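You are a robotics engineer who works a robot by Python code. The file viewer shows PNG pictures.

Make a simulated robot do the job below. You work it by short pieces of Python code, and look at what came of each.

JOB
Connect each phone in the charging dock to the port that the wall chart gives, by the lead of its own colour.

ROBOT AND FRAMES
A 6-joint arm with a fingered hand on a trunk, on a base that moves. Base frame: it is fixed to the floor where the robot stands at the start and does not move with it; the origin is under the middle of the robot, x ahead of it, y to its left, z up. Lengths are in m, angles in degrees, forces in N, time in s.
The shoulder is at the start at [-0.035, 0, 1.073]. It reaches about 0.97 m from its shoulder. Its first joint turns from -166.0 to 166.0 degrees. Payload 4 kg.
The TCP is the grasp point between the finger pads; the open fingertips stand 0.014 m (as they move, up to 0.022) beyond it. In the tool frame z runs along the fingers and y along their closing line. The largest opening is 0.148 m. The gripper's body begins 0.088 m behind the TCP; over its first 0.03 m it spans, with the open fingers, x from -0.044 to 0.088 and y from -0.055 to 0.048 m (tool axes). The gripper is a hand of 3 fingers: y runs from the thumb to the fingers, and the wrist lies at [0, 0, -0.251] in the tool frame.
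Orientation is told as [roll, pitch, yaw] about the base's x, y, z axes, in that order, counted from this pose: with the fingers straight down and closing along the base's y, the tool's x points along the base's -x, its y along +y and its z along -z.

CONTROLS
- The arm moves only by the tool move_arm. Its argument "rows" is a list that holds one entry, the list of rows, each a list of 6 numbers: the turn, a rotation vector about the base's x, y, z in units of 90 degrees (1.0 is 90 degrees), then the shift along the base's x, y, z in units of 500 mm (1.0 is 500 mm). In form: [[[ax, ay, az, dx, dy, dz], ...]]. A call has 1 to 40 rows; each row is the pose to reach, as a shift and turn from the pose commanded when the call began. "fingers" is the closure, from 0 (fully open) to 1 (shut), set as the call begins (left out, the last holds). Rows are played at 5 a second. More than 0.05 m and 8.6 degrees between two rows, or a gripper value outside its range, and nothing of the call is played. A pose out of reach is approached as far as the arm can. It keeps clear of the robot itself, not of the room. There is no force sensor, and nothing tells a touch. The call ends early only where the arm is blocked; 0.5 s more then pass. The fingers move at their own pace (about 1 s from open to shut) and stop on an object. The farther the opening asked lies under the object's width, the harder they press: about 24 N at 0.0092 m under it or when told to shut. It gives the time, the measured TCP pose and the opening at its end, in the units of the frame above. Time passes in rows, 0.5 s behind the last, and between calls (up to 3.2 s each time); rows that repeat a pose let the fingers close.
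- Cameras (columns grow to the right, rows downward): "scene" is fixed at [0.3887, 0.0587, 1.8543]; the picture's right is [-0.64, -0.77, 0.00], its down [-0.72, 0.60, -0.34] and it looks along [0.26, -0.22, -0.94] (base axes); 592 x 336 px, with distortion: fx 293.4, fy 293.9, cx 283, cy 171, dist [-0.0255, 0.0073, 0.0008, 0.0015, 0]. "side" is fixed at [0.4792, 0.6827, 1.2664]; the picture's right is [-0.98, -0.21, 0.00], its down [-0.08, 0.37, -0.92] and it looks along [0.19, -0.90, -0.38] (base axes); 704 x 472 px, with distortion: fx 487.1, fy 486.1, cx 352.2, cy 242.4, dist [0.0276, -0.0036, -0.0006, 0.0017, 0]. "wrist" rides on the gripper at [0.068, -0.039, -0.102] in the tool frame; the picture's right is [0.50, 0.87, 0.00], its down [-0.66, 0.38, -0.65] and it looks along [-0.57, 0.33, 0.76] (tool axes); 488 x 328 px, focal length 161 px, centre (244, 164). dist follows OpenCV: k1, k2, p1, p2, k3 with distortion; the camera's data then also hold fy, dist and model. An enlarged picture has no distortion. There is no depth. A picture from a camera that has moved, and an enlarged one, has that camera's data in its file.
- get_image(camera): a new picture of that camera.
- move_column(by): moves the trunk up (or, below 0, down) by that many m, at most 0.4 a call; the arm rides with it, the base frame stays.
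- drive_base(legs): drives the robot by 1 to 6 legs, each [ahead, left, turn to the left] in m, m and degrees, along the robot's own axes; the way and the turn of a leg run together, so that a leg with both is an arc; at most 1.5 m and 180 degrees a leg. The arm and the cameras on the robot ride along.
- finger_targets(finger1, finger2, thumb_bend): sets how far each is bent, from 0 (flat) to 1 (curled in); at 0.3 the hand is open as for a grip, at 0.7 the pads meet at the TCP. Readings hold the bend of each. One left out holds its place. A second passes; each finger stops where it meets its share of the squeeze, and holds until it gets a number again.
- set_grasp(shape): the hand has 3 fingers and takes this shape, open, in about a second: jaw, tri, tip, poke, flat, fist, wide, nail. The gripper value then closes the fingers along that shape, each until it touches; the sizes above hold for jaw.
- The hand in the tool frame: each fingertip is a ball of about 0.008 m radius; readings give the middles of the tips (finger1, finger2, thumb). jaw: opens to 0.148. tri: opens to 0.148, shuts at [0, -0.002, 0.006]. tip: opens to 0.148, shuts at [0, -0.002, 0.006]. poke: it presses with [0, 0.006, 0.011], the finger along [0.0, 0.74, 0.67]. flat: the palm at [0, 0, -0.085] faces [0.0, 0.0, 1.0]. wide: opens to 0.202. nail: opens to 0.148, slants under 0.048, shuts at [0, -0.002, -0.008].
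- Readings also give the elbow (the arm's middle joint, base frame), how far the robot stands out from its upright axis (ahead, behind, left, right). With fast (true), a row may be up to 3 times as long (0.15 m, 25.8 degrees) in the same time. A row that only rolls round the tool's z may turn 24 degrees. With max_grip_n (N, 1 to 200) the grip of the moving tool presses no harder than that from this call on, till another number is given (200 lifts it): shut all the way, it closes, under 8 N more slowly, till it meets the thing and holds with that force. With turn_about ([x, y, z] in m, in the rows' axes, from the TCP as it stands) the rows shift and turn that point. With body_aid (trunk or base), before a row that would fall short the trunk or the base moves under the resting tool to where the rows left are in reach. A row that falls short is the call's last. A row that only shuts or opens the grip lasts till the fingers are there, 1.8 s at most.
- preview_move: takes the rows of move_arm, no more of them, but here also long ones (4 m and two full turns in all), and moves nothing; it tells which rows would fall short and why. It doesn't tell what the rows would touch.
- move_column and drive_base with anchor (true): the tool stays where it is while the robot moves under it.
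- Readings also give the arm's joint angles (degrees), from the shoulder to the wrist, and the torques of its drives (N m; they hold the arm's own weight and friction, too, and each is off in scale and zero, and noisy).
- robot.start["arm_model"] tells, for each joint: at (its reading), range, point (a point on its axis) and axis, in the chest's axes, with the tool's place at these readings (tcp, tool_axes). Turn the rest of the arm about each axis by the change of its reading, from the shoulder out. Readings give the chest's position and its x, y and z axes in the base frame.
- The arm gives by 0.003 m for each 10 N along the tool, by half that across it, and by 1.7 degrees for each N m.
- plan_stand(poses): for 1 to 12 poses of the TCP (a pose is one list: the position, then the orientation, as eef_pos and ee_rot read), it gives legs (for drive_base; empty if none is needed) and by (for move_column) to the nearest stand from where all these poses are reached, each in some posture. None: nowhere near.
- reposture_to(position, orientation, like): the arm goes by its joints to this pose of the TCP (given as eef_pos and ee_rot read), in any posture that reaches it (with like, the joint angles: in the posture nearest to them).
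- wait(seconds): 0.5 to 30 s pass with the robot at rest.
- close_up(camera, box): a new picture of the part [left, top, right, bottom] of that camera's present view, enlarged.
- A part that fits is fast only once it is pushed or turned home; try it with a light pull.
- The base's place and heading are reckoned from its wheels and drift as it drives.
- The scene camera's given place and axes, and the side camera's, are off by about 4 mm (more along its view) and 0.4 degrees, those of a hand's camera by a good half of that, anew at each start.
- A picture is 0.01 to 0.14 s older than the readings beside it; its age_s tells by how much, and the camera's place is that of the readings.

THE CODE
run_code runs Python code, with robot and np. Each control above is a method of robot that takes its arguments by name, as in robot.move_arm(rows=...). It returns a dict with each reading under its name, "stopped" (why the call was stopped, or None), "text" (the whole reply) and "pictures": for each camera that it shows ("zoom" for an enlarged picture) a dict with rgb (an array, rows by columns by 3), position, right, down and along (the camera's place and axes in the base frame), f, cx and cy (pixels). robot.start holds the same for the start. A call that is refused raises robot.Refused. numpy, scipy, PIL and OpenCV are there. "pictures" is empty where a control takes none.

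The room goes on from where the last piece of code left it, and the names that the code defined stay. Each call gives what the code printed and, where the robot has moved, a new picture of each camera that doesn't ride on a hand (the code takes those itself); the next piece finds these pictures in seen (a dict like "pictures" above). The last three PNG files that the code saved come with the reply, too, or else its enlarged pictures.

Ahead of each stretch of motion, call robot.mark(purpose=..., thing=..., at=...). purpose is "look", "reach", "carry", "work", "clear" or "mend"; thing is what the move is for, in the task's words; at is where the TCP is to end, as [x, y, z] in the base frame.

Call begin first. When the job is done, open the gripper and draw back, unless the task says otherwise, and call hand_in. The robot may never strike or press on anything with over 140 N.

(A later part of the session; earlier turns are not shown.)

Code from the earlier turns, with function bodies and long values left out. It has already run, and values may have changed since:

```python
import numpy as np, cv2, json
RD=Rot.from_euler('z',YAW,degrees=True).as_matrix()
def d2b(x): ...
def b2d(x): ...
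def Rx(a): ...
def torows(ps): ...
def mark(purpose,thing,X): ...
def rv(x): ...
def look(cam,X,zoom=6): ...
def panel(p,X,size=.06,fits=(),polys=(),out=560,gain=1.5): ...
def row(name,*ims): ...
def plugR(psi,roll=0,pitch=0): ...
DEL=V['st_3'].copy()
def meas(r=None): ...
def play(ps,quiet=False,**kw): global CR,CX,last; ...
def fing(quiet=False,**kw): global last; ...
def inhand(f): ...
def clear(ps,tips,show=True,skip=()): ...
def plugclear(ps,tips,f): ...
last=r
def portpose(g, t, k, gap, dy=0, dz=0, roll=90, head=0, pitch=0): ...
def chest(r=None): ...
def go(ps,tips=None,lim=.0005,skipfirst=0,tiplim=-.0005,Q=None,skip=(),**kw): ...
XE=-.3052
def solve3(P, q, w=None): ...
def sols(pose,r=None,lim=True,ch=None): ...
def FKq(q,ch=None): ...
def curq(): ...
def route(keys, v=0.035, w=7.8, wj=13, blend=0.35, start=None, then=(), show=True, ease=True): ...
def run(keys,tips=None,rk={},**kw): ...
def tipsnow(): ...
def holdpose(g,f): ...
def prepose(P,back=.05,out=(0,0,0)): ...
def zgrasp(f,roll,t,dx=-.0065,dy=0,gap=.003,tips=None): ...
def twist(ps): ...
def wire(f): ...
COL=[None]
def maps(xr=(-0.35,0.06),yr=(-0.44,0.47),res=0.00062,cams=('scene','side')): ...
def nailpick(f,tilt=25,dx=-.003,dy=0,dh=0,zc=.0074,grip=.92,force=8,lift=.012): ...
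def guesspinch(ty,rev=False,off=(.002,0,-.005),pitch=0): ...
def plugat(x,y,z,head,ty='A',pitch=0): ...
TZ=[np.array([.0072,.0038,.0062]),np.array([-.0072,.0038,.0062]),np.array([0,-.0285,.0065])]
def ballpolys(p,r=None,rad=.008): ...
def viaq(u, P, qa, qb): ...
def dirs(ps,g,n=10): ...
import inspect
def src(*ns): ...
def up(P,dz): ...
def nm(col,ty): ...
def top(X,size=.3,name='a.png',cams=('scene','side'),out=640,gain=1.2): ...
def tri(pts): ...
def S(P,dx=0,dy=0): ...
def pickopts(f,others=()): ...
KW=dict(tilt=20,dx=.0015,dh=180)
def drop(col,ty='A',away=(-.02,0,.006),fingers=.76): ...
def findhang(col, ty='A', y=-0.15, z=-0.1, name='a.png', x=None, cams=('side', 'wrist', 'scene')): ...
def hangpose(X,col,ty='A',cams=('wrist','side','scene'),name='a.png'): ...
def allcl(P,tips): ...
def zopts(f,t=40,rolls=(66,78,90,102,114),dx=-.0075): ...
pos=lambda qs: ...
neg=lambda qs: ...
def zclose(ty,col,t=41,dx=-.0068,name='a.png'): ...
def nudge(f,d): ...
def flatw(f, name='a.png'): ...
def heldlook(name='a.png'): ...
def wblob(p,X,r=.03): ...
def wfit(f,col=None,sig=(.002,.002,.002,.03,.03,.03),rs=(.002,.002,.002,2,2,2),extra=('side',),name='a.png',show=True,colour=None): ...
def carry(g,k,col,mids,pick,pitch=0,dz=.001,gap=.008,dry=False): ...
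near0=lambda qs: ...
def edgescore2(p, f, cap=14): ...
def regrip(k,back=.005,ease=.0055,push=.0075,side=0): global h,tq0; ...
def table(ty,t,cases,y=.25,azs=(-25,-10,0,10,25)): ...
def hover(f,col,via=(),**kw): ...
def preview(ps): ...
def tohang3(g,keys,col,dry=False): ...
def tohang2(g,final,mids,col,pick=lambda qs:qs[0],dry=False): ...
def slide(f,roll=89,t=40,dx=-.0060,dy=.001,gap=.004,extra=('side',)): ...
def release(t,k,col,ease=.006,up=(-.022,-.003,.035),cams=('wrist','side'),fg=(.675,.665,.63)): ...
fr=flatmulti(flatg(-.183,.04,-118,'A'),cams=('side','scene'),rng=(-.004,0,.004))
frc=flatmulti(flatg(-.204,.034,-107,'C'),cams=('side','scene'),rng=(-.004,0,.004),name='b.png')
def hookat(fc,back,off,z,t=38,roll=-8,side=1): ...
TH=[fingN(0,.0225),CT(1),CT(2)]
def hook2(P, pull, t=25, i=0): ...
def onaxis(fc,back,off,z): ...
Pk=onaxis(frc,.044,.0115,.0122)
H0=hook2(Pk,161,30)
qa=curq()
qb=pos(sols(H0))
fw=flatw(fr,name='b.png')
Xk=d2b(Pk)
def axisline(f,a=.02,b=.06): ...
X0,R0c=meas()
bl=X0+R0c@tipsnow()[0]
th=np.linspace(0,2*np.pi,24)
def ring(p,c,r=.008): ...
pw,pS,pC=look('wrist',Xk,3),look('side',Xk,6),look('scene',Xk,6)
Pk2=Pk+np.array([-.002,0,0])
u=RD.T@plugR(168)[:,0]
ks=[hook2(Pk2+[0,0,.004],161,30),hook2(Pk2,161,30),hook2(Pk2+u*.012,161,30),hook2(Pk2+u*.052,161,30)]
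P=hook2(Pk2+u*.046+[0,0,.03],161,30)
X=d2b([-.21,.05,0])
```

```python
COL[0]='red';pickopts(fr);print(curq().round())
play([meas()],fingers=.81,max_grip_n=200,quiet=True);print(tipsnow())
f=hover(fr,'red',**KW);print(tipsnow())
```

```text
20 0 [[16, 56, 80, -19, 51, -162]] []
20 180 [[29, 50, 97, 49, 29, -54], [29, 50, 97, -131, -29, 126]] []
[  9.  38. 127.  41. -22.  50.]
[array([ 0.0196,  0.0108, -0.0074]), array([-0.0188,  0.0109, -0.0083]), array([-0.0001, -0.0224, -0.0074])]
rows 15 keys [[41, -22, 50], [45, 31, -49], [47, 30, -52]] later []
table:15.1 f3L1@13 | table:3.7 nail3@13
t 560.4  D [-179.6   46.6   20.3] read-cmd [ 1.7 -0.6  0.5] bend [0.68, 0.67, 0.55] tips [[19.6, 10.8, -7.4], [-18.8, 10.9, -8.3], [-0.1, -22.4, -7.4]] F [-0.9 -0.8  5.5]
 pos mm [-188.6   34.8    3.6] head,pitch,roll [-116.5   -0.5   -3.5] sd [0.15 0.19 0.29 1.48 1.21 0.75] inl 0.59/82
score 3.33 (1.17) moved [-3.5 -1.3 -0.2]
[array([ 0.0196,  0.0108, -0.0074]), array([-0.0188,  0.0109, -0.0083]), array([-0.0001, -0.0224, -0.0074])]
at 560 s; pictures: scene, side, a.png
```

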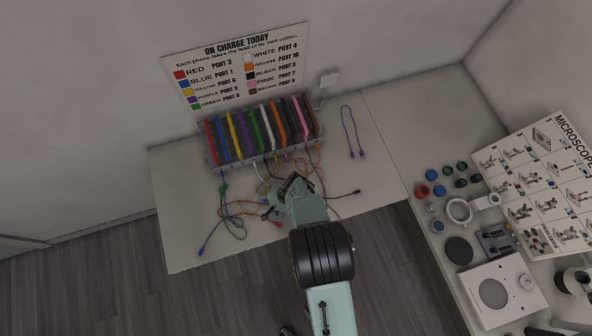

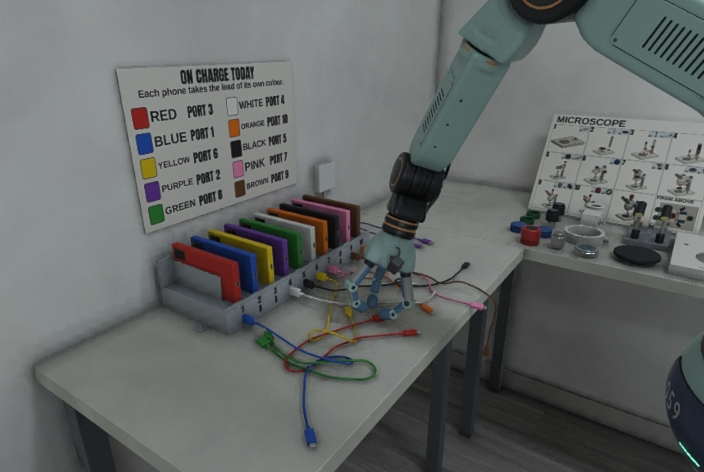

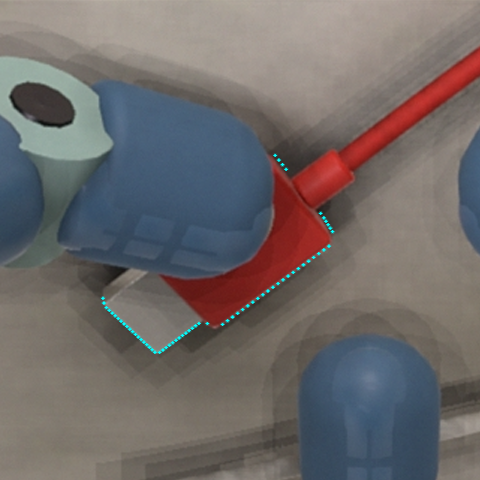

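```python
def pickcheck(lo=.0255,hi=.0305):
    c_=np.linalg.norm(tipsnow()[2]-tipsnow()[1]);return lo<c_<hi
nailpick(f,**KW);heldlook('b.png')
if pickcheck():
    g=inhand(guesspinch('A',True,(0,0,-.007)));fin=plugat(XE-.052,.005,-.075,212,'A',-40);print(S(holdpose(g,fin)))
    if tohang2(g,fin,[(.06,[-.205,.01,.04]),(.35,[-.29,.005,.04]),(.72,[-.355,.005,-.005])],'red',pick=pos): top(d2b([-.22,.1,0]),.35)
```

```text
table:5.4 f3L1@3 | table:-0.9 nail3@3
t 562.6  D [-183.3   45.4    3.7] read-cmd [0.9 0.5 0.4] bend [0.75, 0.71, 0.59] tips [[6.8, 3.7, -12.5], [-13.5, 11.1, -8.7], [0.2, -15.7, -8.4]] F [-0.5 -1.3  5.8]
t 563.9  D [-183.3   45.4   15.7] read-cmd [ 0.5  0.7 -0.3] bend [0.74, 0.71, 0.59] tips [[9.2, 4.9, -8.6], [-12.7, 9.9, -7.4], [-0.1, -16.2, -7.0]] F [-1.3 -1.4  6.4]
chord 0.029
[[54, 75, 128, 123, 78, -138], [54, 75, 128, -57, -78, 42]]
rows 13 keys [[48, 30, -54], [53, 33, -59], [74, 47, -83], [102, 64, -114], [123, 78, -138]] later []
(52, 68) [  30.   45.   99.   49.   30. -138.] [ 57.  75. 129. 123.  78. -54.] wrist [-0.535 -0.11   0.059]
every row is in reach
fingertips at the last pose, as now bent (base frame): [[0.427, -0.047, 0.747], [0.422, -0.062, 0.73], [0.417, -0.034, 0.731]]
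table:7.5 f2L1@6 | table:8.0 f2L2@6
t 567.0  D [-352.7    7.8  -67.1] read-cmd [ 2.2  2.  -1.1] bend [0.74, 0.71, 0.6] tips [[9.2, 5.9, -9.5], [-12.7, 9.9, -7.4], [-0.1, -15.0, -7.2]] F [ 18.2   8.2 -12.7]
at 567 s; pictures: scene, side, b.png, a.png
```

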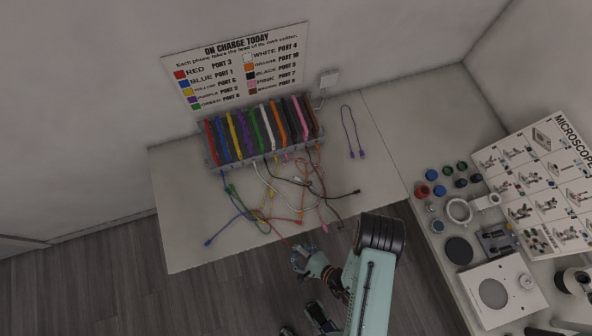

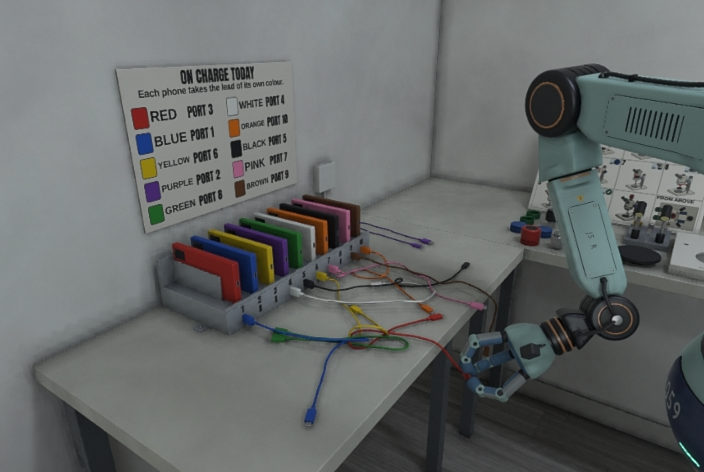

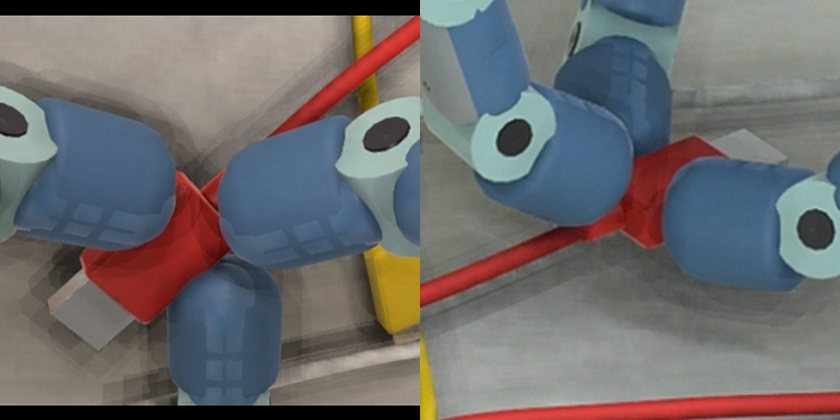

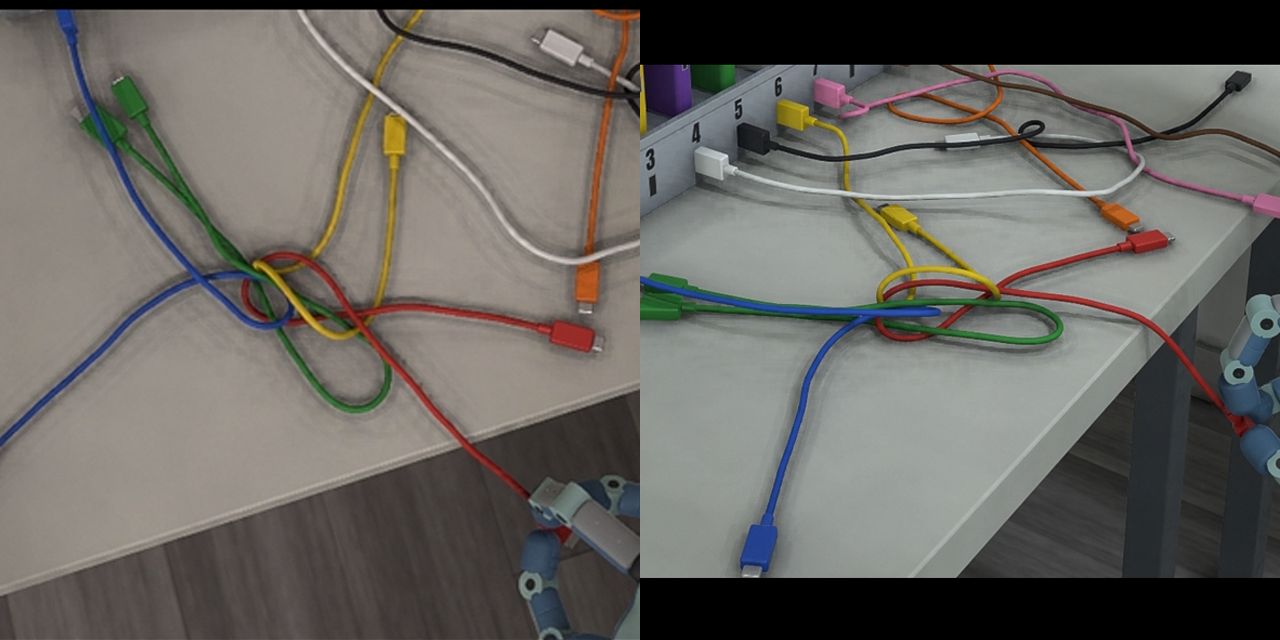

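```python
drop('red',away=(-.016,-.008,.006));Xh=findhang('red',y=.03,z=-.09,name='b.png');f=hangpose(Xh,'red');zopts(f,rolls=(90,98,106));print(curq().round())
```

```text
at [-336.   35.  -86.] score 0.0131 3
 pos mm [-337.5   35.5  -86.9] head,pitch,roll [-153.2  -79.1    7.2] sd [0.31 0.09 0.5  0.38 0.24 0.2 ] inl 0.79/216
[[0.7, -0.9, 1.4], [1.4, 0.4, 0.1]] axes [[-0.17, -0.08, -0.98], [0.34, -0.94, 0.02]]
1 106 (1.3, 'f2L0', 'table') [[-6, 65, 114, -92, 50, 83], [-6, 65, 114, 88, -50, -97]] wrist [-0.41  0.22  0.09]
[  57.   75.  130.  120.   77. -140.]
at 569 s; pictures: scene, side, b.png, a.png
```

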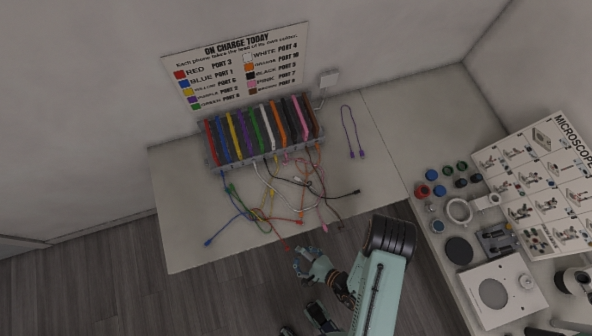

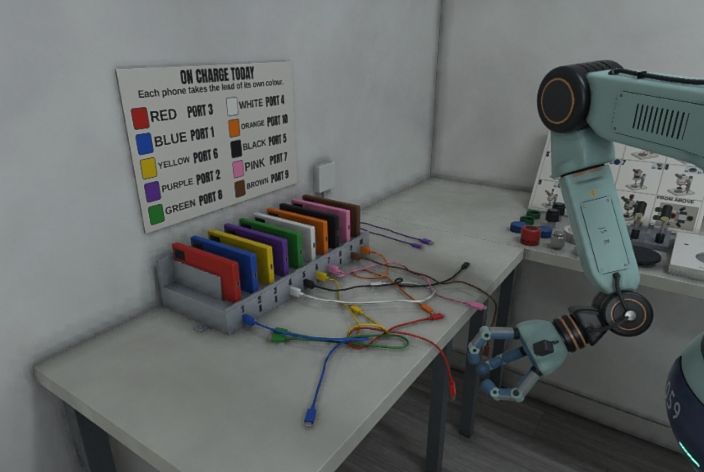

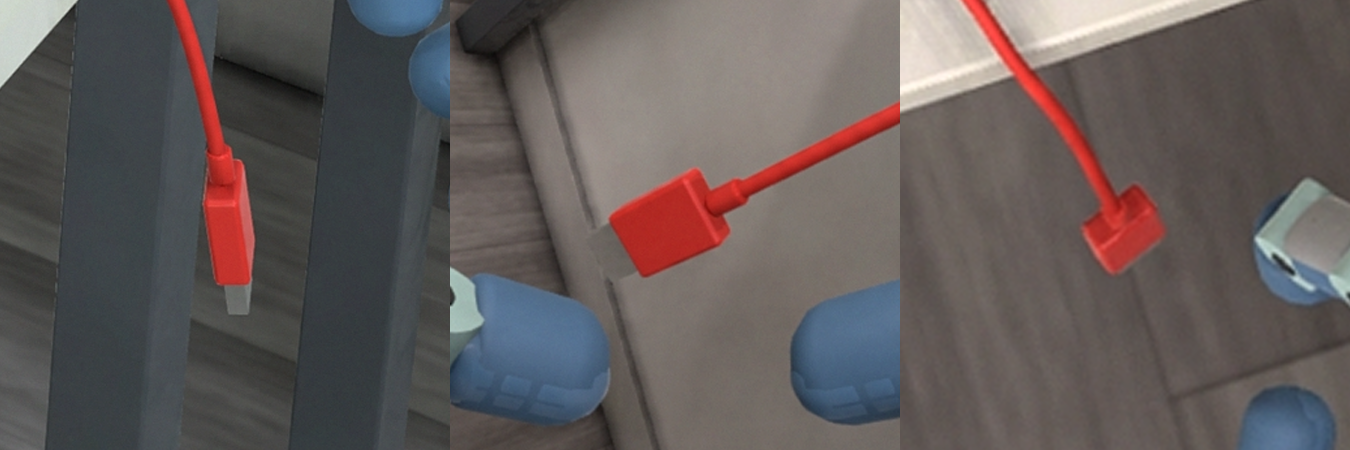

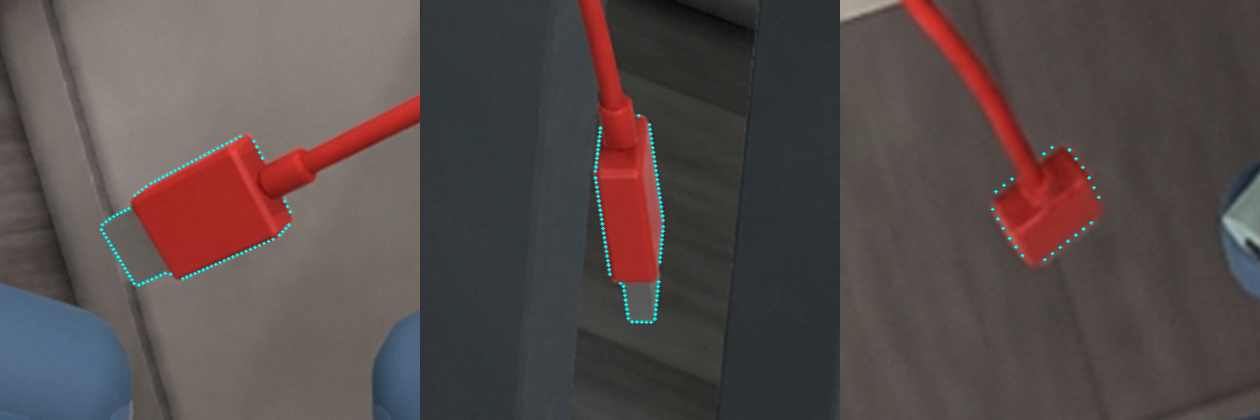

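```python
def toZ(f,col,roll=88,t=40,dx=-.0065,mid=None,pick=lambda qs:qs[0],back=.04,dry=False,others=(),colour=None):
    G=zgrasp(f,roll,t,dx=dx,gap=.005,tips=TZ);Pp=prepose(G,back);qa=curq();qb=pick(sols(Pp))
    a,b=b2d(meas()[0]),b2d(Pp[0]);mids=mid if mid is not None else [(.5,(a+b)/2+np.array([-.02,0,0]))]
    ks=[viaq(u,P,qa,qb) for u,P in mids]+[Pp];ps,Q=route(ks,v=.035,blend=.4);pc=plugclear(ps,TZ,f);print(Q.min(0).round(),Q.max(0).round(),'plug',pc,plugclear(ps[:3],tipsnow(),f),'at grasp',allcl(G,TZ),[(plugclear(ps,TZ,o),plugclear([G],TZ,o)) for o in others])
    r=preview(ps)
    if dry or pc[0]<.004 or 'fall short:' in r['text']: clear(ps,TZ);print('not played');return f
    mark('reach',nm(col,f['ty']),G[0]);fing(finger1=.70,finger2=.70,thumb_bend=.59,quiet=True);go(ps,tips=TZ,Q=Q)
    return wfit(f,col,rs=(.003,.003,.003,3,3,3),sig=(.002,.002,.002,.05,.05,.05),colour=colour,extra=('scene','side'))
f=dict(f,R=f['R']@Rx(180));f=toZ(f,'red',roll=110,pick=pos,mid=[(.3,[-.39,.015,-.055]),(.75,[-.39,.055,-.05])])
```

```text
rows 21 keys [[120, 77, -140], [110, 39, -127], [96, -18, -107], [87, -50, -96]] later []
[ -10.   47.  120.   87.  -50. -140.] [ 57.  74. 132. 120.  75. -96.] plug (np.float64(0.0153), 'f2L1', 16) (np.float64(0.0368), 'f1L2', 2) at grasp (3.7, 'f2L0', 'table') []
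would fall short: row 13, 14, 15, 16, 17 (row 13: the arm can't take that pose from this posture; short by 0.004 m and 7.0 degrees; another posture of the arm reaches the last pose; with body_aid the robot looks for a place from which the rows are in reach)
fingertips at the last pose, as now bent (base frame): [[0.466, 0.035, 0.735], [0.482, 0.008, 0.767], [0.438, 0.01, 0.759]]
table:10.8 f2L1@20 | table:11.3 f2L2@20
not played
at 569 s; pictures: scene, side
```

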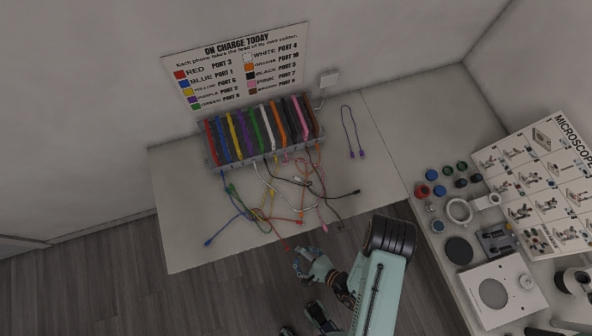

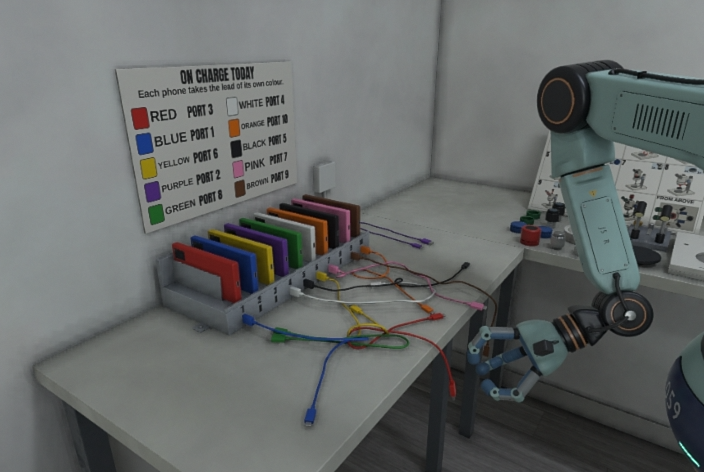

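```python
def viaw(w,P,q0_):
    cp_,cR_=chest();q,e=solve3(cR_.T@(d2b(P)-cp_),q0_[:3],np.array(w,float));return d2b(P),FKq(np.r_[q,w])[1]
def okrows(ps):
    q=[(X-DEL[:3],rv(DEL[3:]).T@R) for X,R in ps][:40];return 'every row is in reach' in robot.preview_move(rows=torows(q))['text']
def plan(mids,tail,qb,v=.035,blend=.4,then=()):
    # mids: (u,P) between the present wrist joints and qb; variants are tried till the robot's preview passes
    qa=curq();cross=qa[4]*qb[4]<0;u0=qa[4]/(qa[4]-qb[4]) if cross else .5
    for dq in (0,-1,1,-2,2):
        for w in (7.8,7.2,6.6,8.3):
            ks=[]
            for u,P in mids:
                wq=qa[3:]+(qb[3:]-qa[3:])*u;a=-np.sign(wq[0])*25*dq*max(0,1-abs(u-u0)/.6)
                ks.append(viaw(wq+[a,0,-a],P,qa+(qb-qa)*min(u,1)))
            try: ps,Q=route(ks+list(tail),v=v*w/7.8,w=w,blend=blend,then=then,show=False)
            except RuntimeError as e: err=e;continue
            if okrows(ps): print('rows',len(ps),'variant',dq,w,'from',qa[3:].round(),'to',Q[-1][3:].round(),'twist',twist(ps),'q3',Q[:,2].max().round());return ps,Q
            err='preview'
    raise RuntimeError(f'no path {err}')
def toZ(f,col,roll=88,t=40,dx=-.0065,mid=None,pick=lambda qs:qs[0],back=.04,dry=False,others=(),colour=None):
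    G=zgrasp(f,roll,t,dx=dx,gap=.005,tips=TZ);Pp=prepose(G,back);qb=pick(sols(Pp))
    a,b=b2d(meas()[0]),b2d(Pp[0]);mids=mid if mid is not None else [(.5,(a+b)/2+np.array([-.02,0,0]))]
    ps,Q=plan(mids,[Pp],qb);pc=plugclear(ps,TZ,f);print('plug',pc,plugclear(ps[:3],tipsnow(),f),'at grasp',allcl(G,TZ),[(plugclear(ps,TZ,o),plugclear([G],TZ,o)) for o in others])
    if dry or pc[0]<.004: clear(ps,TZ);print('not played');return f
    mark('reach',nm(col,f['ty']),G[0]);fing(finger1=.70,finger2=.70,thumb_bend=.59,quiet=True);go(ps,tips=TZ,Q=Q)
    return wfit(f,col,rs=(.003,.003,.003,3,3,3),sig=(.002,.002,.002,.05,.05,.05),colour=colour,extra=('scene','side'))
f=toZ(f,'red',roll=110,pick=pos,mid=[(.3,[-.39,.015,-.055]),(.75,[-.39,.055,-.05])]);print(curq().round())
```

```text
Traceback (most recent call last):
  File "code396", line 26, in <module>
    f=toZ(f,'red',roll=110,pick=pos,mid=[(.3,[-.39,.015,-.055]),(.75,[-.39,.055,-.05])]);print(curq().round())
  File "code396", line 22, in toZ
    ps,Q=plan(mids,[Pp],qb);pc=plugclear(ps,TZ,f);print('plug',pc,plugclear(ps[:3],tipsnow(),f),'at grasp',allcl(G,TZ),[(plugclear(ps,TZ,o),plugclear([G],TZ,o)) for o in others])
         ~~~~^^^^^^^^^^^^^^
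  File "code396", line 18, in plan
    raise RuntimeError(f'no path {err}')
RuntimeError: no path preview
at 569 s; pictures: scene, side
```

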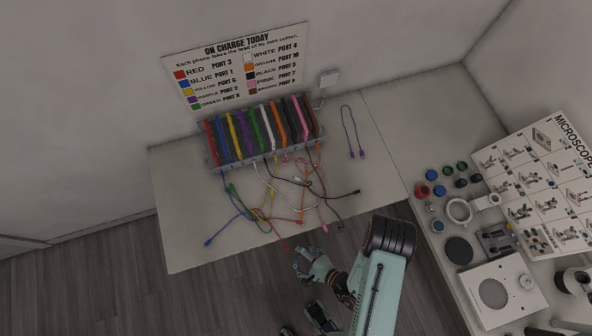

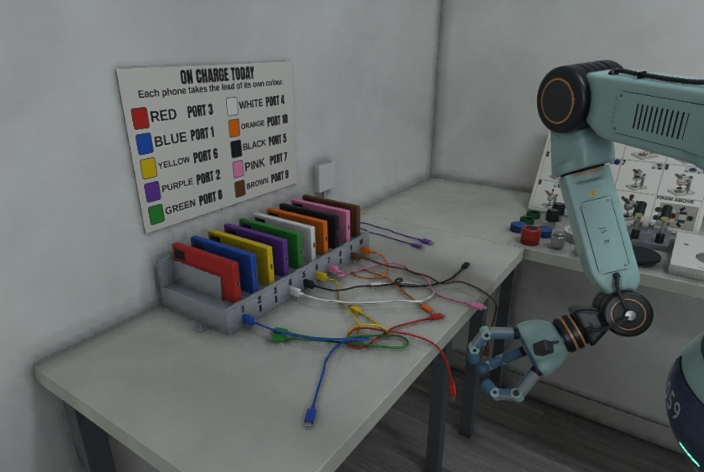

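```python
G=zgrasp(f,110,40,dx=-.0065,gap=.005,tips=TZ);Pp=prepose(G,.04);qa=curq();qb=neg(sols(Pp));print(qa.round(),qb.round())
ks=[viaw([100,45,-118],[-.39,.015,-.055],qa),viaw([5,16,-20],[-.395,.04,-.05],qa),viaw([-75,32,64],[-.385,.06,-.05],qb),Pp]
ps,Q=route(ks,v=.035,blend=.4);r=preview(ps);print(plugclear(ps,TZ,f));clear(ps,TZ)
ks2=[viaq(u,P,qa,pos(sols(Pp))) for u,P in [(.3,[-.39,.015,-.055]),(.75,[-.39,.055,-.05])]]+[Pp];ps2,Q2=route(ks2,v=.035,blend=.4);print(Q2[8:19].round())
```

```text
[  57.   75.  130.  120.   77. -140.] [-10.  61. 120. -93.  50.  84.]
rows 26 keys [[120, 77, -140], [100, 45, -118], [5, 16, -20], [-75, 32, 64], [-93, 50, 84]] later []
every row is in reach
fingertips at the last pose, as now bent (base frame): [[0.466, 0.035, 0.735], [0.482, 0.008, 0.767], [0.438, 0.01, 0.759]]
(np.float64(0.017), 'nail2', 25)
table:10.8 f2L1@25 | table:11.3 f2L2@25
rows 21 keys [[120, 77, -140], [110, 39, -127], [96, -18, -107], [87, -50, -96]] later []
[[  34.   49.  130.  106.   20. -120.]
 [  30.   48.  130.  104.   14. -118.]
 [  25.   47.  129.  102.    8. -116.]
 [  21.   47.  129.  101.    2. -114.]
 [  16.   47.  128.   99.   -5. -112.]
 [  12.   47.  128.   97.  -11. -110.]
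 [   7.   49.  127.   96.  -17. -107.]
 [   3.   50.  126.   94.  -24. -105.]
 [  -1.   52.  125.   92.  -30. -103.]
 [  -5.   55.  123.   91.  -37. -101.]
 [  -8.   58.  121.   89.  -43.  -98.]]
at 569 s; pictures: scene, side
```

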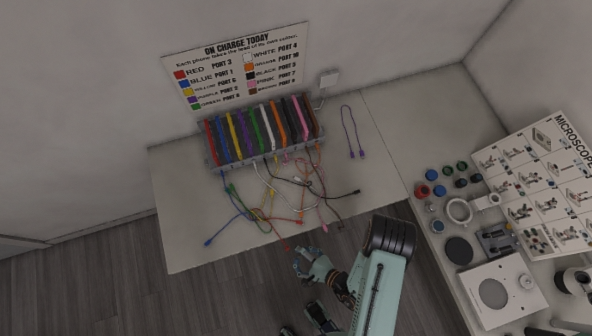

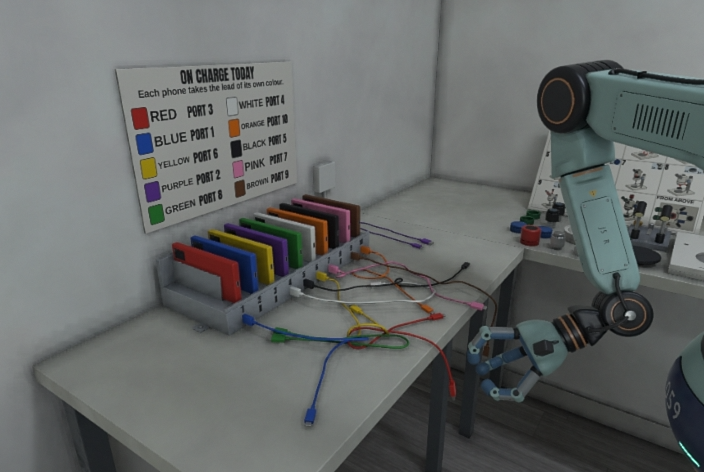

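```python
def goZ(ps,Q,f,col,G):
    mark('reach',nm(col,f['ty']),G[0]);fing(finger1=.70,finger2=.70,thumb_bend=.59,quiet=True);go(ps,tips=TZ,Q=Q)
    return wfit(f,col,rs=(.003,.003,.003,3,3,3),sig=(.002,.002,.002,.05,.05,.05),extra=('scene',))
f=goZ(ps,Q,f,'red',G);print(curq().round())
```

```text
table:10.8 f2L1@25 | table:11.3 f2L2@25
t 576.2  D [-343.6   74.5  -52.4] read-cmd [1.8 1.7 0.9] bend [0.7, 0.7, 0.59] tips [[6.4, 3.6, 6.1], [-6.5, 3.9, 5.7], [0.1, -28.3, 6.2]] F [0.4 4.5 1.4]
 pos mm [-338.7   33.7  -85.4] head,pitch,roll [-155.4  -78.6 -175.4] sd [0.24 0.73 0.39 0.58 0.44 0.79] inl 0.70/105
  moved [-1.2 -1.3 -2.1]
balls f1,f2,th in plug [[-26.0, 40.0, 6.3], [-36.2, 32.7, 9.2], [-30.7, 25.7, -22.5]] wrist dir [-0.64  0.73 -0.25]
[-10.  61. 120. -93.  50.  84.]
at 576 s; pictures: scene, side, a.png
```

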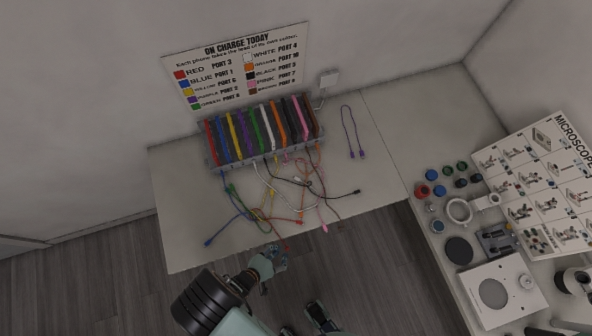

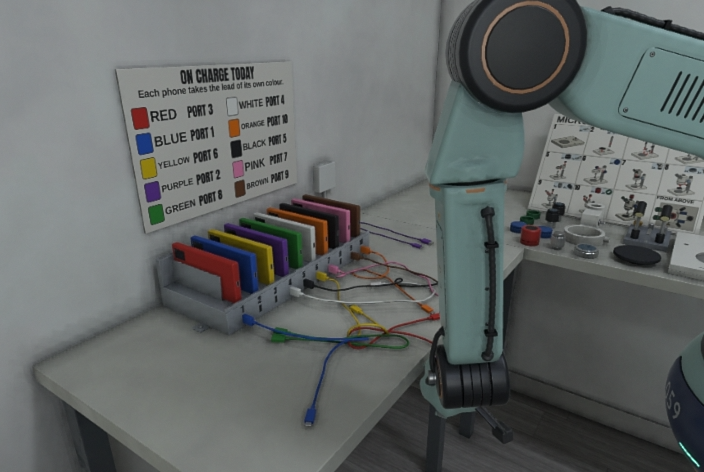

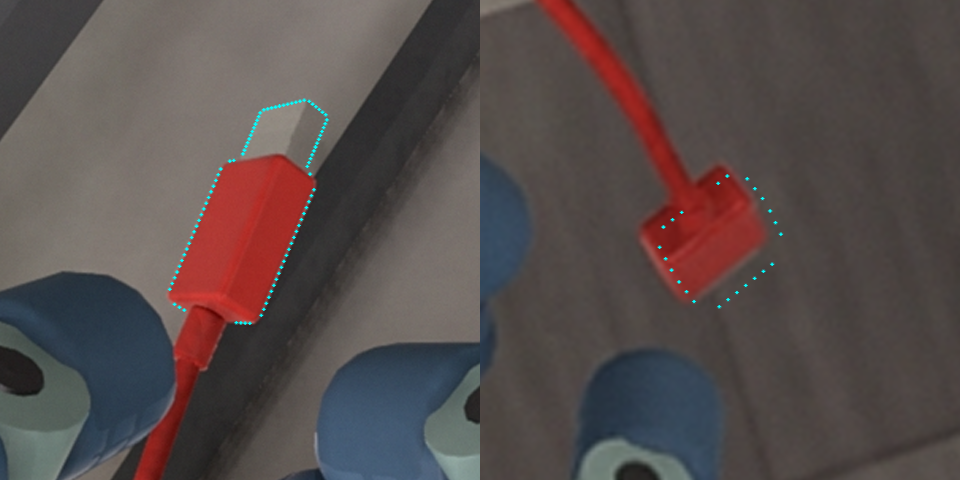

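```python
f=slide(f,roll=110,dx=-.0062,dy=.0008,gap=.0044,extra=('scene',))
```

```text
(np.float64(0.0021), 'f1L2', 4)
table:4.9 f2L0@4 | table:11.6 f2L2@0
 pos mm [-336.1   33.5  -85.9] head,pitch,roll [-153.   -78.  -173.6] sd [0.11 0.35 0.21 0.51 0.41 0.65] inl 0.79/97
  moved [ 0.1 -1.1  2.4]
balls f1,f2,th in plug [[-0.8, 12.3, 10.9], [-11.2, 2.5, 12.6], [-6.8, -3.6, -17.9]] wrist dir [-0.65  0.72 -0.25]
at 578 s; pictures: scene, side, a.png
```

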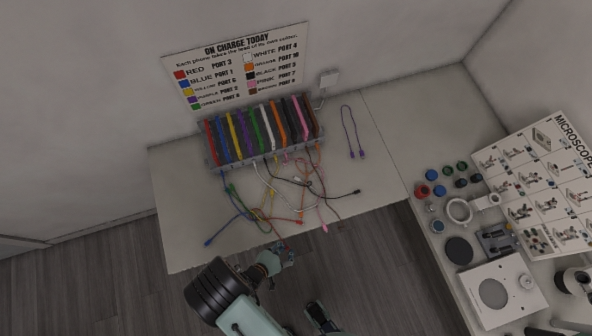

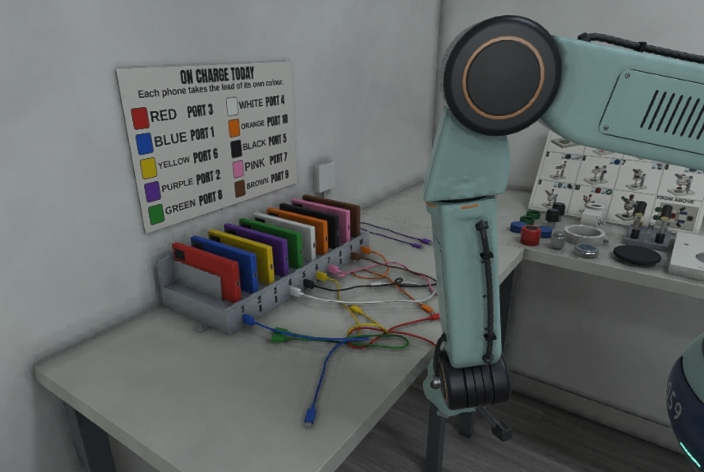

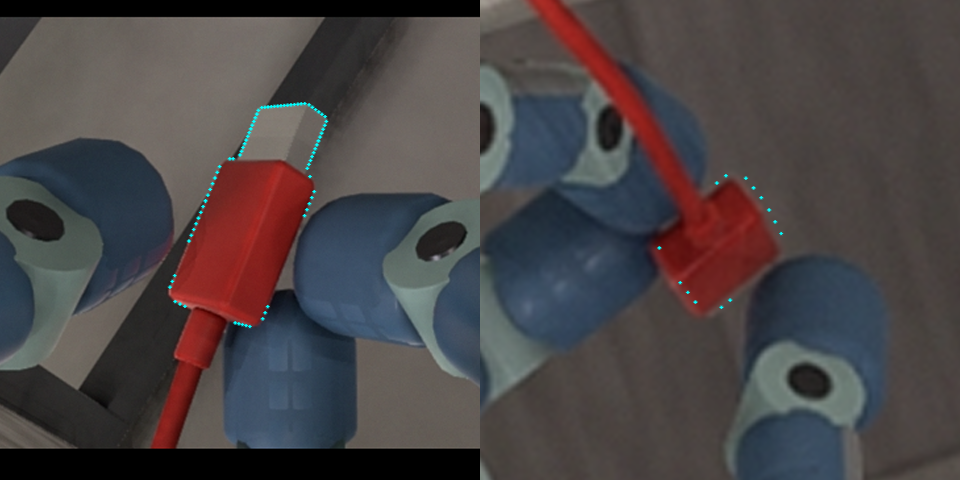

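```python
names=[n for n,v in globals().items() if callable(v) and getattr(v,'__module__',None) in (None,'__main__','builtins') and not n.startswith('_')]
nudge(f,[0,-.0018,0]); h=zclose('A','red'); print(last['opening'] if 'opening' in last else last.keys())
```

```text
t 579.7  D [-330.1   45.3  -77.5] read-cmd [-4.3  0.2  1. ] bend [0.68, 0.69, 0.7] tips [[8.5, 8.9, 6.8], [-7.2, 8.4, 6.4], [-0.2, -10.7, 6.4]] F [-13.3  -0.9   0. ]
inl 0.72/71
balls f1,f2,th in plug [[0.2, 10.7, 8.6], [-10.5, -0.7, 9.7], [-5.8, 1.7, -9.9]] wrist dir [-0.75  0.65 -0.1 ]
0.0046
at 580 s; pictures: scene, side, a.png
```

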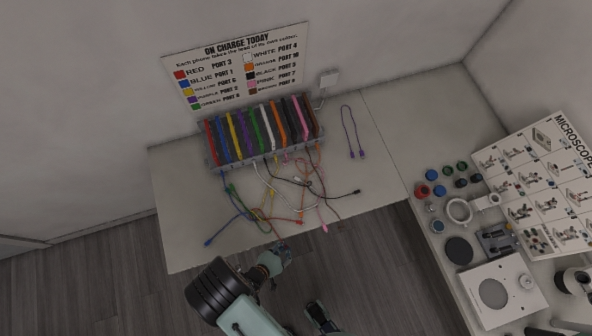

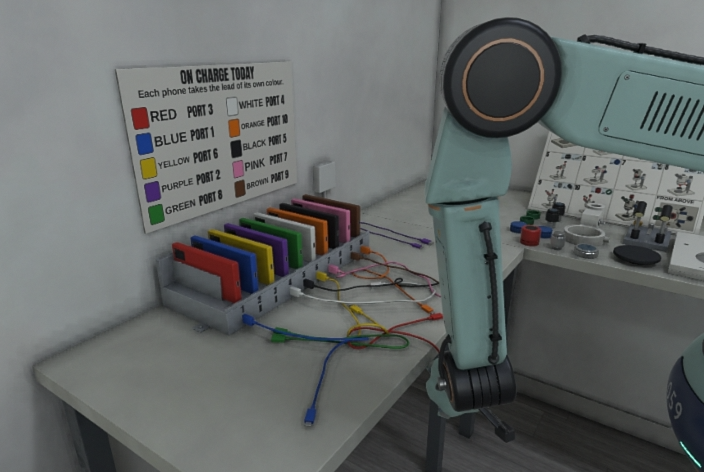

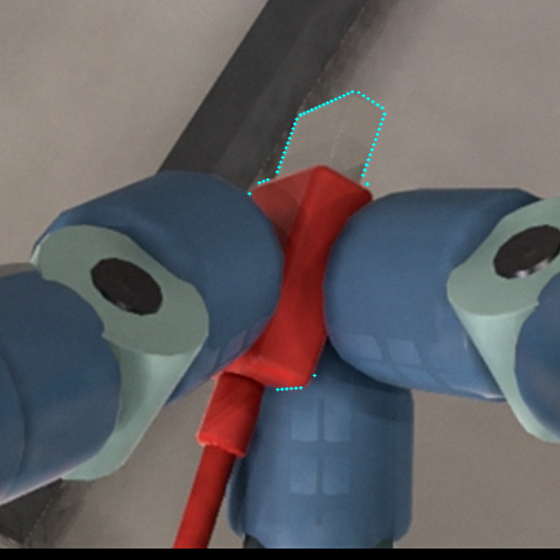

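```python
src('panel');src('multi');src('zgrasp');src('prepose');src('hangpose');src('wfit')
print(last['fingertips'],last['opening'])
p=look('wrist',h['X'],4.6);q=look('scene',h['X'],6)
row('a.png',panel(p,h['X'],.05,[h],out=700,gain=2.2),panel(q,h['X'],.08,[h],out=500,gain=2.2))
```

```text
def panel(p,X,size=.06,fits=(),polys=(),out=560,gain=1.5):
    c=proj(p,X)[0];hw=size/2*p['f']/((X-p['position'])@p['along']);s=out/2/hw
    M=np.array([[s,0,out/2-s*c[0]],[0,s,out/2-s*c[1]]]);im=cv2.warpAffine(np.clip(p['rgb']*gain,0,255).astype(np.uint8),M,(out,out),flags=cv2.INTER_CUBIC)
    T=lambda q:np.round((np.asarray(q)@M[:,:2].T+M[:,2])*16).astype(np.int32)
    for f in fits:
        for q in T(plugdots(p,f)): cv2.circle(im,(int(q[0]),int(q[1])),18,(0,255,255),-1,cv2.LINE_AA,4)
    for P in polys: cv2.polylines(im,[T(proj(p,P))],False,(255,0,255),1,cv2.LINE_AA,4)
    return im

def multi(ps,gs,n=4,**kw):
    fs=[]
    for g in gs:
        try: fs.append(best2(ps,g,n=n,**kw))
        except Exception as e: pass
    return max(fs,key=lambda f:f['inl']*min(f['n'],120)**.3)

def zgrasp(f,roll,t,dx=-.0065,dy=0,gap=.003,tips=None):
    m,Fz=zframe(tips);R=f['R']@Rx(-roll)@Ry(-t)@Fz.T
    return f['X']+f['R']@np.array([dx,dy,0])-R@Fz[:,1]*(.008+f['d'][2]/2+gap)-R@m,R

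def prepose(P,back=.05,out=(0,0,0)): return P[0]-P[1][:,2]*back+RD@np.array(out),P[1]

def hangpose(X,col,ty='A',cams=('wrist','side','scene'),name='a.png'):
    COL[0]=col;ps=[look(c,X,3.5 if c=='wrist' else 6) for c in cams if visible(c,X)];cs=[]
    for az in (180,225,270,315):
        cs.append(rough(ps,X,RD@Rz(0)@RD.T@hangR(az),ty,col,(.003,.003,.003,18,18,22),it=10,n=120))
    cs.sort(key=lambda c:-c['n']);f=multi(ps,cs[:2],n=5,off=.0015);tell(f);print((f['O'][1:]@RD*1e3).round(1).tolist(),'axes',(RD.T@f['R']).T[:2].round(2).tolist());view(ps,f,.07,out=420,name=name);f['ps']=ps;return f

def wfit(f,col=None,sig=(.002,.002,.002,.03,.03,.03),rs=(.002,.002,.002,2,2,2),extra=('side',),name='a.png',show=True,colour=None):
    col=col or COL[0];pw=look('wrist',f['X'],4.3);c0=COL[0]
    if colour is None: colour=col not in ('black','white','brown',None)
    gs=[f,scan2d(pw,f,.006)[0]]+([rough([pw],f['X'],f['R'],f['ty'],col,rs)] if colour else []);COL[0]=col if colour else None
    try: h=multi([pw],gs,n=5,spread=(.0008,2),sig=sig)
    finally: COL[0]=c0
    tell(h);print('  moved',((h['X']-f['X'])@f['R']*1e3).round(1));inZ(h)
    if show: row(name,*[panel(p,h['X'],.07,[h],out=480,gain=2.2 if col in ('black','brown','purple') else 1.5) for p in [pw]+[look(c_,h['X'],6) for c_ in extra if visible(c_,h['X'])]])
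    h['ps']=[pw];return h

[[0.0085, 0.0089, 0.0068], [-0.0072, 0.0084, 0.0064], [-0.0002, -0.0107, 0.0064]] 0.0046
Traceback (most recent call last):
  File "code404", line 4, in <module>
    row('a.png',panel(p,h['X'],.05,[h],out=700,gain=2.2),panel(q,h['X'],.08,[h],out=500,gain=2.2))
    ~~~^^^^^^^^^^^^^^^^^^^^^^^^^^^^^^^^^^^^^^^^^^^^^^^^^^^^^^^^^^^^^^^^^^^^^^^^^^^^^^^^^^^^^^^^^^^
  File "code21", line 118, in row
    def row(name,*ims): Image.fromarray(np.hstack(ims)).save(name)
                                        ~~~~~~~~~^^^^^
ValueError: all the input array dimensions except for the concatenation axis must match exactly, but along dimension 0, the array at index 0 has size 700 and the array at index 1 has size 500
at 580 s; pictures: 1470_zoom.png, 1471_zoom.png
```

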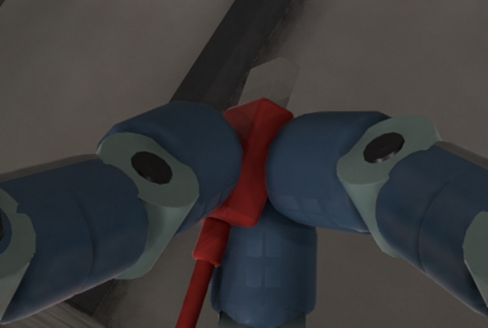

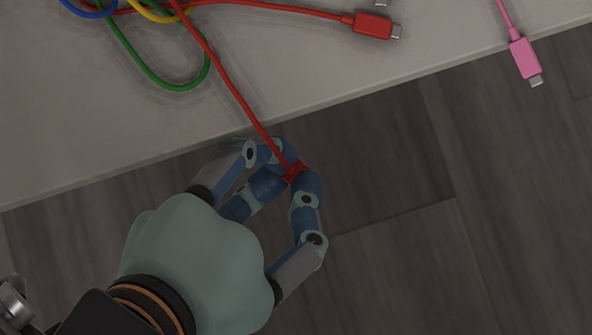

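```python
row('a.png',panel(p,h['X'],.05,[],wire(h),out=640,gain=2.2),panel(q,h['X'],.06,[],wire(h),out=640,gain=2.2))
```

```text
at 580 s; pictures: a.png
```

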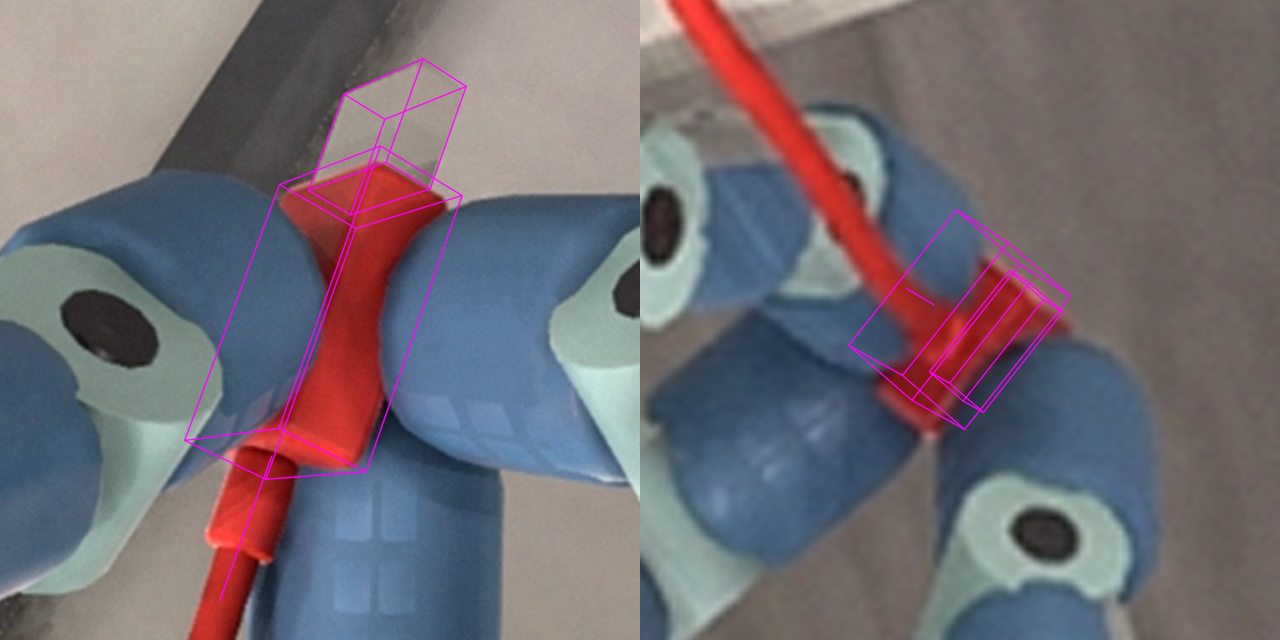

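```python
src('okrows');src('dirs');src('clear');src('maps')
g=inhand(h);k=3
Pin=portpose(g,'A',k,.008,dz=.001);print([s.round() for s in sols(Pin)],curq().round(),b2d(Pin[0]))
maps()
```

```text
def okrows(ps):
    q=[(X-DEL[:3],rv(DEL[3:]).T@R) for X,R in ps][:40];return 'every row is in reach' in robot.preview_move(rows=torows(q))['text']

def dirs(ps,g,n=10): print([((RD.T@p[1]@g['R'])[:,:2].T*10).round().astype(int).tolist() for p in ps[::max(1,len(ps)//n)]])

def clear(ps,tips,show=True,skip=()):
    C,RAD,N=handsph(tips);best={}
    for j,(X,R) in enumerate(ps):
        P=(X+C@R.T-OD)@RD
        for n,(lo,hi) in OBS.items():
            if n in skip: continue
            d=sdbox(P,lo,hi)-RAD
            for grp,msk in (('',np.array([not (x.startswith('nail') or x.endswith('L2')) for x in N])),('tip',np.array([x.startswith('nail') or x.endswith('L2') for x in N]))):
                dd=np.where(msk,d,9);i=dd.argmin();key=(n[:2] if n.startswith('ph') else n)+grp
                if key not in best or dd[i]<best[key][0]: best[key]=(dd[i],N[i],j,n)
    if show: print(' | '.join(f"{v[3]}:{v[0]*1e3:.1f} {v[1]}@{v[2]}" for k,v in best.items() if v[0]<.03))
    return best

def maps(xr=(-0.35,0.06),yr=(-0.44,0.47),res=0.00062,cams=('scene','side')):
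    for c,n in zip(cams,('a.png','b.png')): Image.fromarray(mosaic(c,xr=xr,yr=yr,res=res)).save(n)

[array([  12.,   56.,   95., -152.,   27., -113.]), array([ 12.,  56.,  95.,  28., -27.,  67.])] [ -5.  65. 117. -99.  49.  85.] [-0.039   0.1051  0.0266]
at 580 s; pictures: a.png, b.png
```

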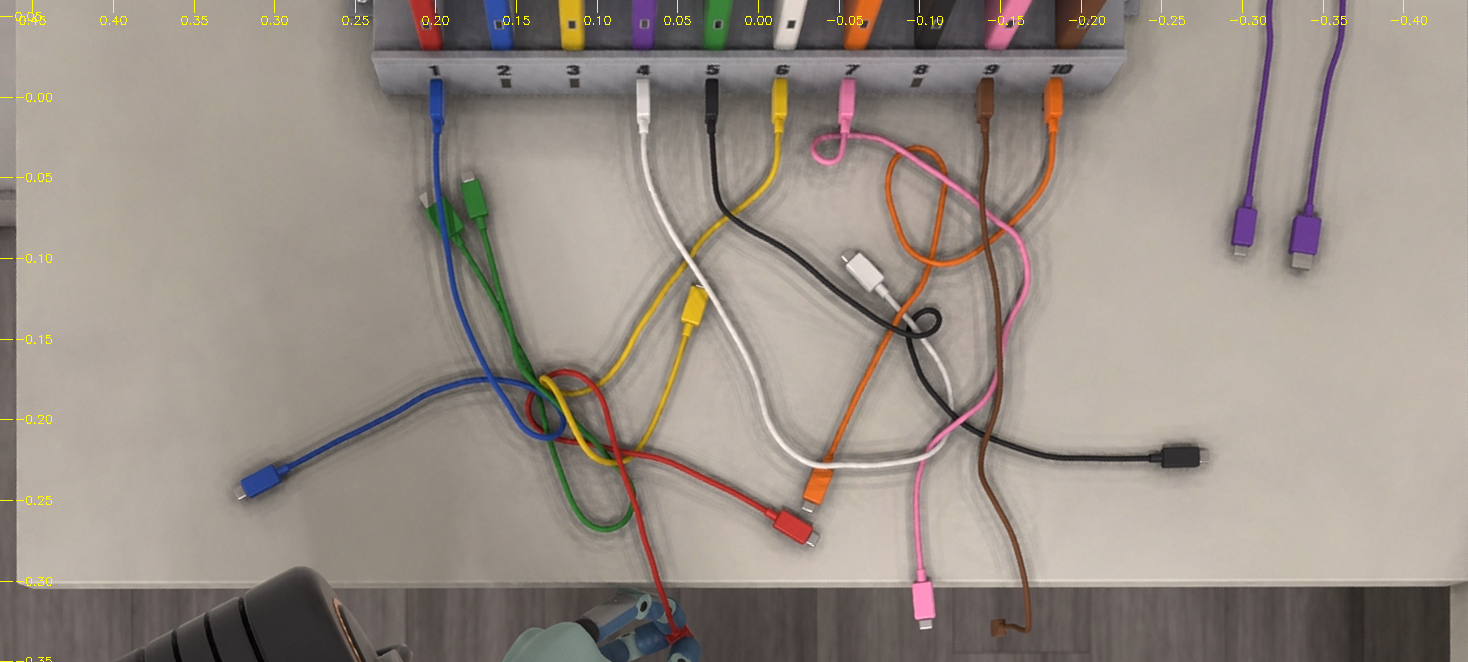

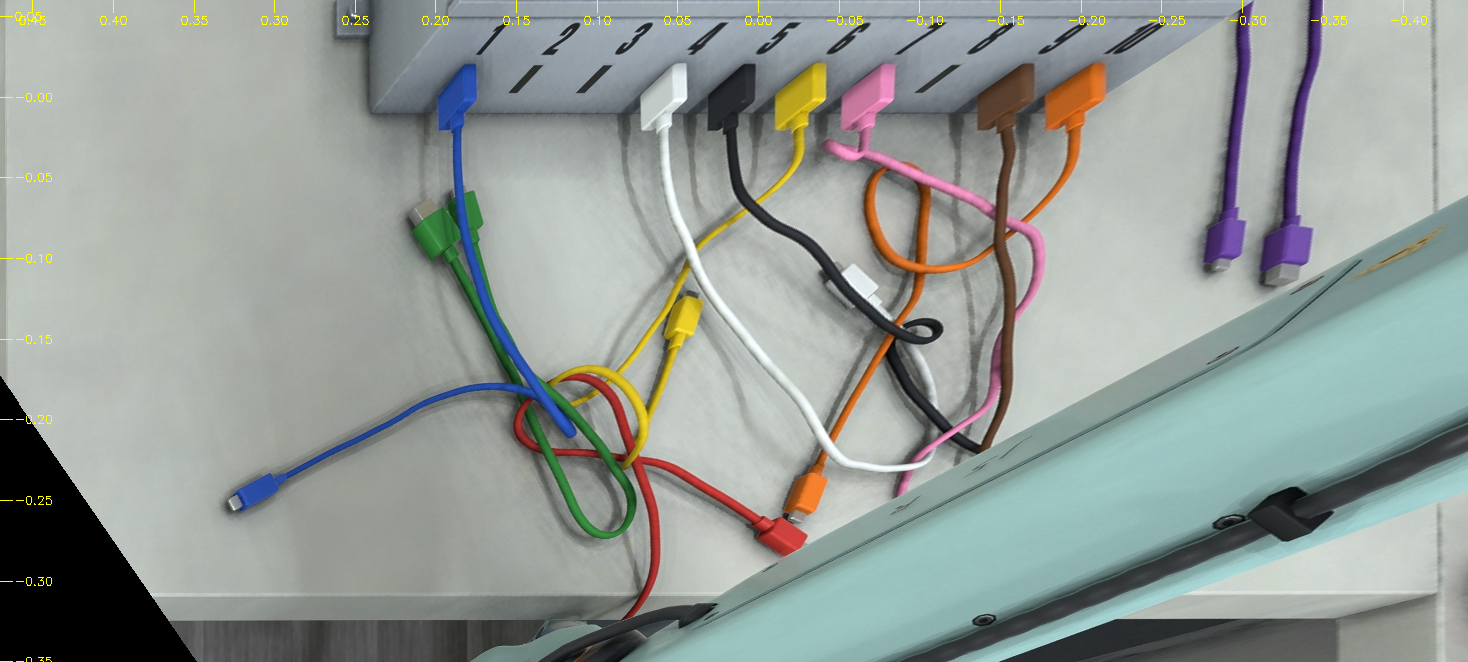

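```python
for mids in ([(.1,(-.365,.06,-.04)),(.3,(-.36,.10,.07)),(.65,(-.25,.16,.12)),(.92,(-.13,.13,.08))],):
    ps=carry(g,k,'red',mids,near0,dry=True);print(okrows(ps));dirs(ps,g,12)
    print([ (b2d(p[0])*1e3).round().astype(int).tolist() for p in ps[::3]])
```

```text
rows 24 keys [[-99, 49, 85], [-86, 42, 83], [-61, 26, 79], [-16, -1, 74], [18, -21, 68], [27, -29, 68], [28, -27, 67]] later []
twist (150, 156) [ -6.  25.  95. -97. -28.  67.] [ 12.  63. 129.  28.  48.  85.]
[[[-1, -2, -10], [-5, 9, -1]], [[-1, 1, -10], [-2, 10, 1]], [[2, 4, -9], [2, 9, 5]], [[6, 6, -6], [3, 6, 8]], [[8, 4, -3], [3, 2, 9]], [[10, 1, -1], [1, 0, 10]]]
table:5.4 f2L1@23 | table:5.9 f2L2@23 | dock:17.7 f1L1@23 | dock:18.2 f1L2@23 | ph3:24.0 f1L1@23 | ph3:24.5 f1L2@23 | plA4:27.5 f1L1@23 | plA4:22.3 f1L2@23 | coA4:13.8 f2L1@23 | coA4:14.3 f2L2@23
False
[[[-1, -2, -10], [-5, 9, -1]], [[-1, 0, -10], [-3, 9, 0]], [[-1, 1, -10], [-2, 10, 1]], [[1, 3, -9], [0, 10, 3]], [[2, 4, -9], [2, 9, 5]], [[4, 5, -8], [3, 7, 6]], [[6, 6, -6], [3, 6, 8]], [[7, 5, -5], [3, 4, 9]], [[8, 4, -3], [3, 2, 9]], [[9, 3, -2], [2, 1, 10]], [[10, 1, -1], [1, 0, 10]], [[10, 0, 0], [0, 0, 10]]]
[[-335, 47, -72], [-364, 71, -11], [-359, 95, 55], [-325, 119, 86], [-282, 143, 105], [-229, 154, 112], [-152, 135, 87], [-68, 110, 45]]
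at 580 s; pictures: scene, side
```

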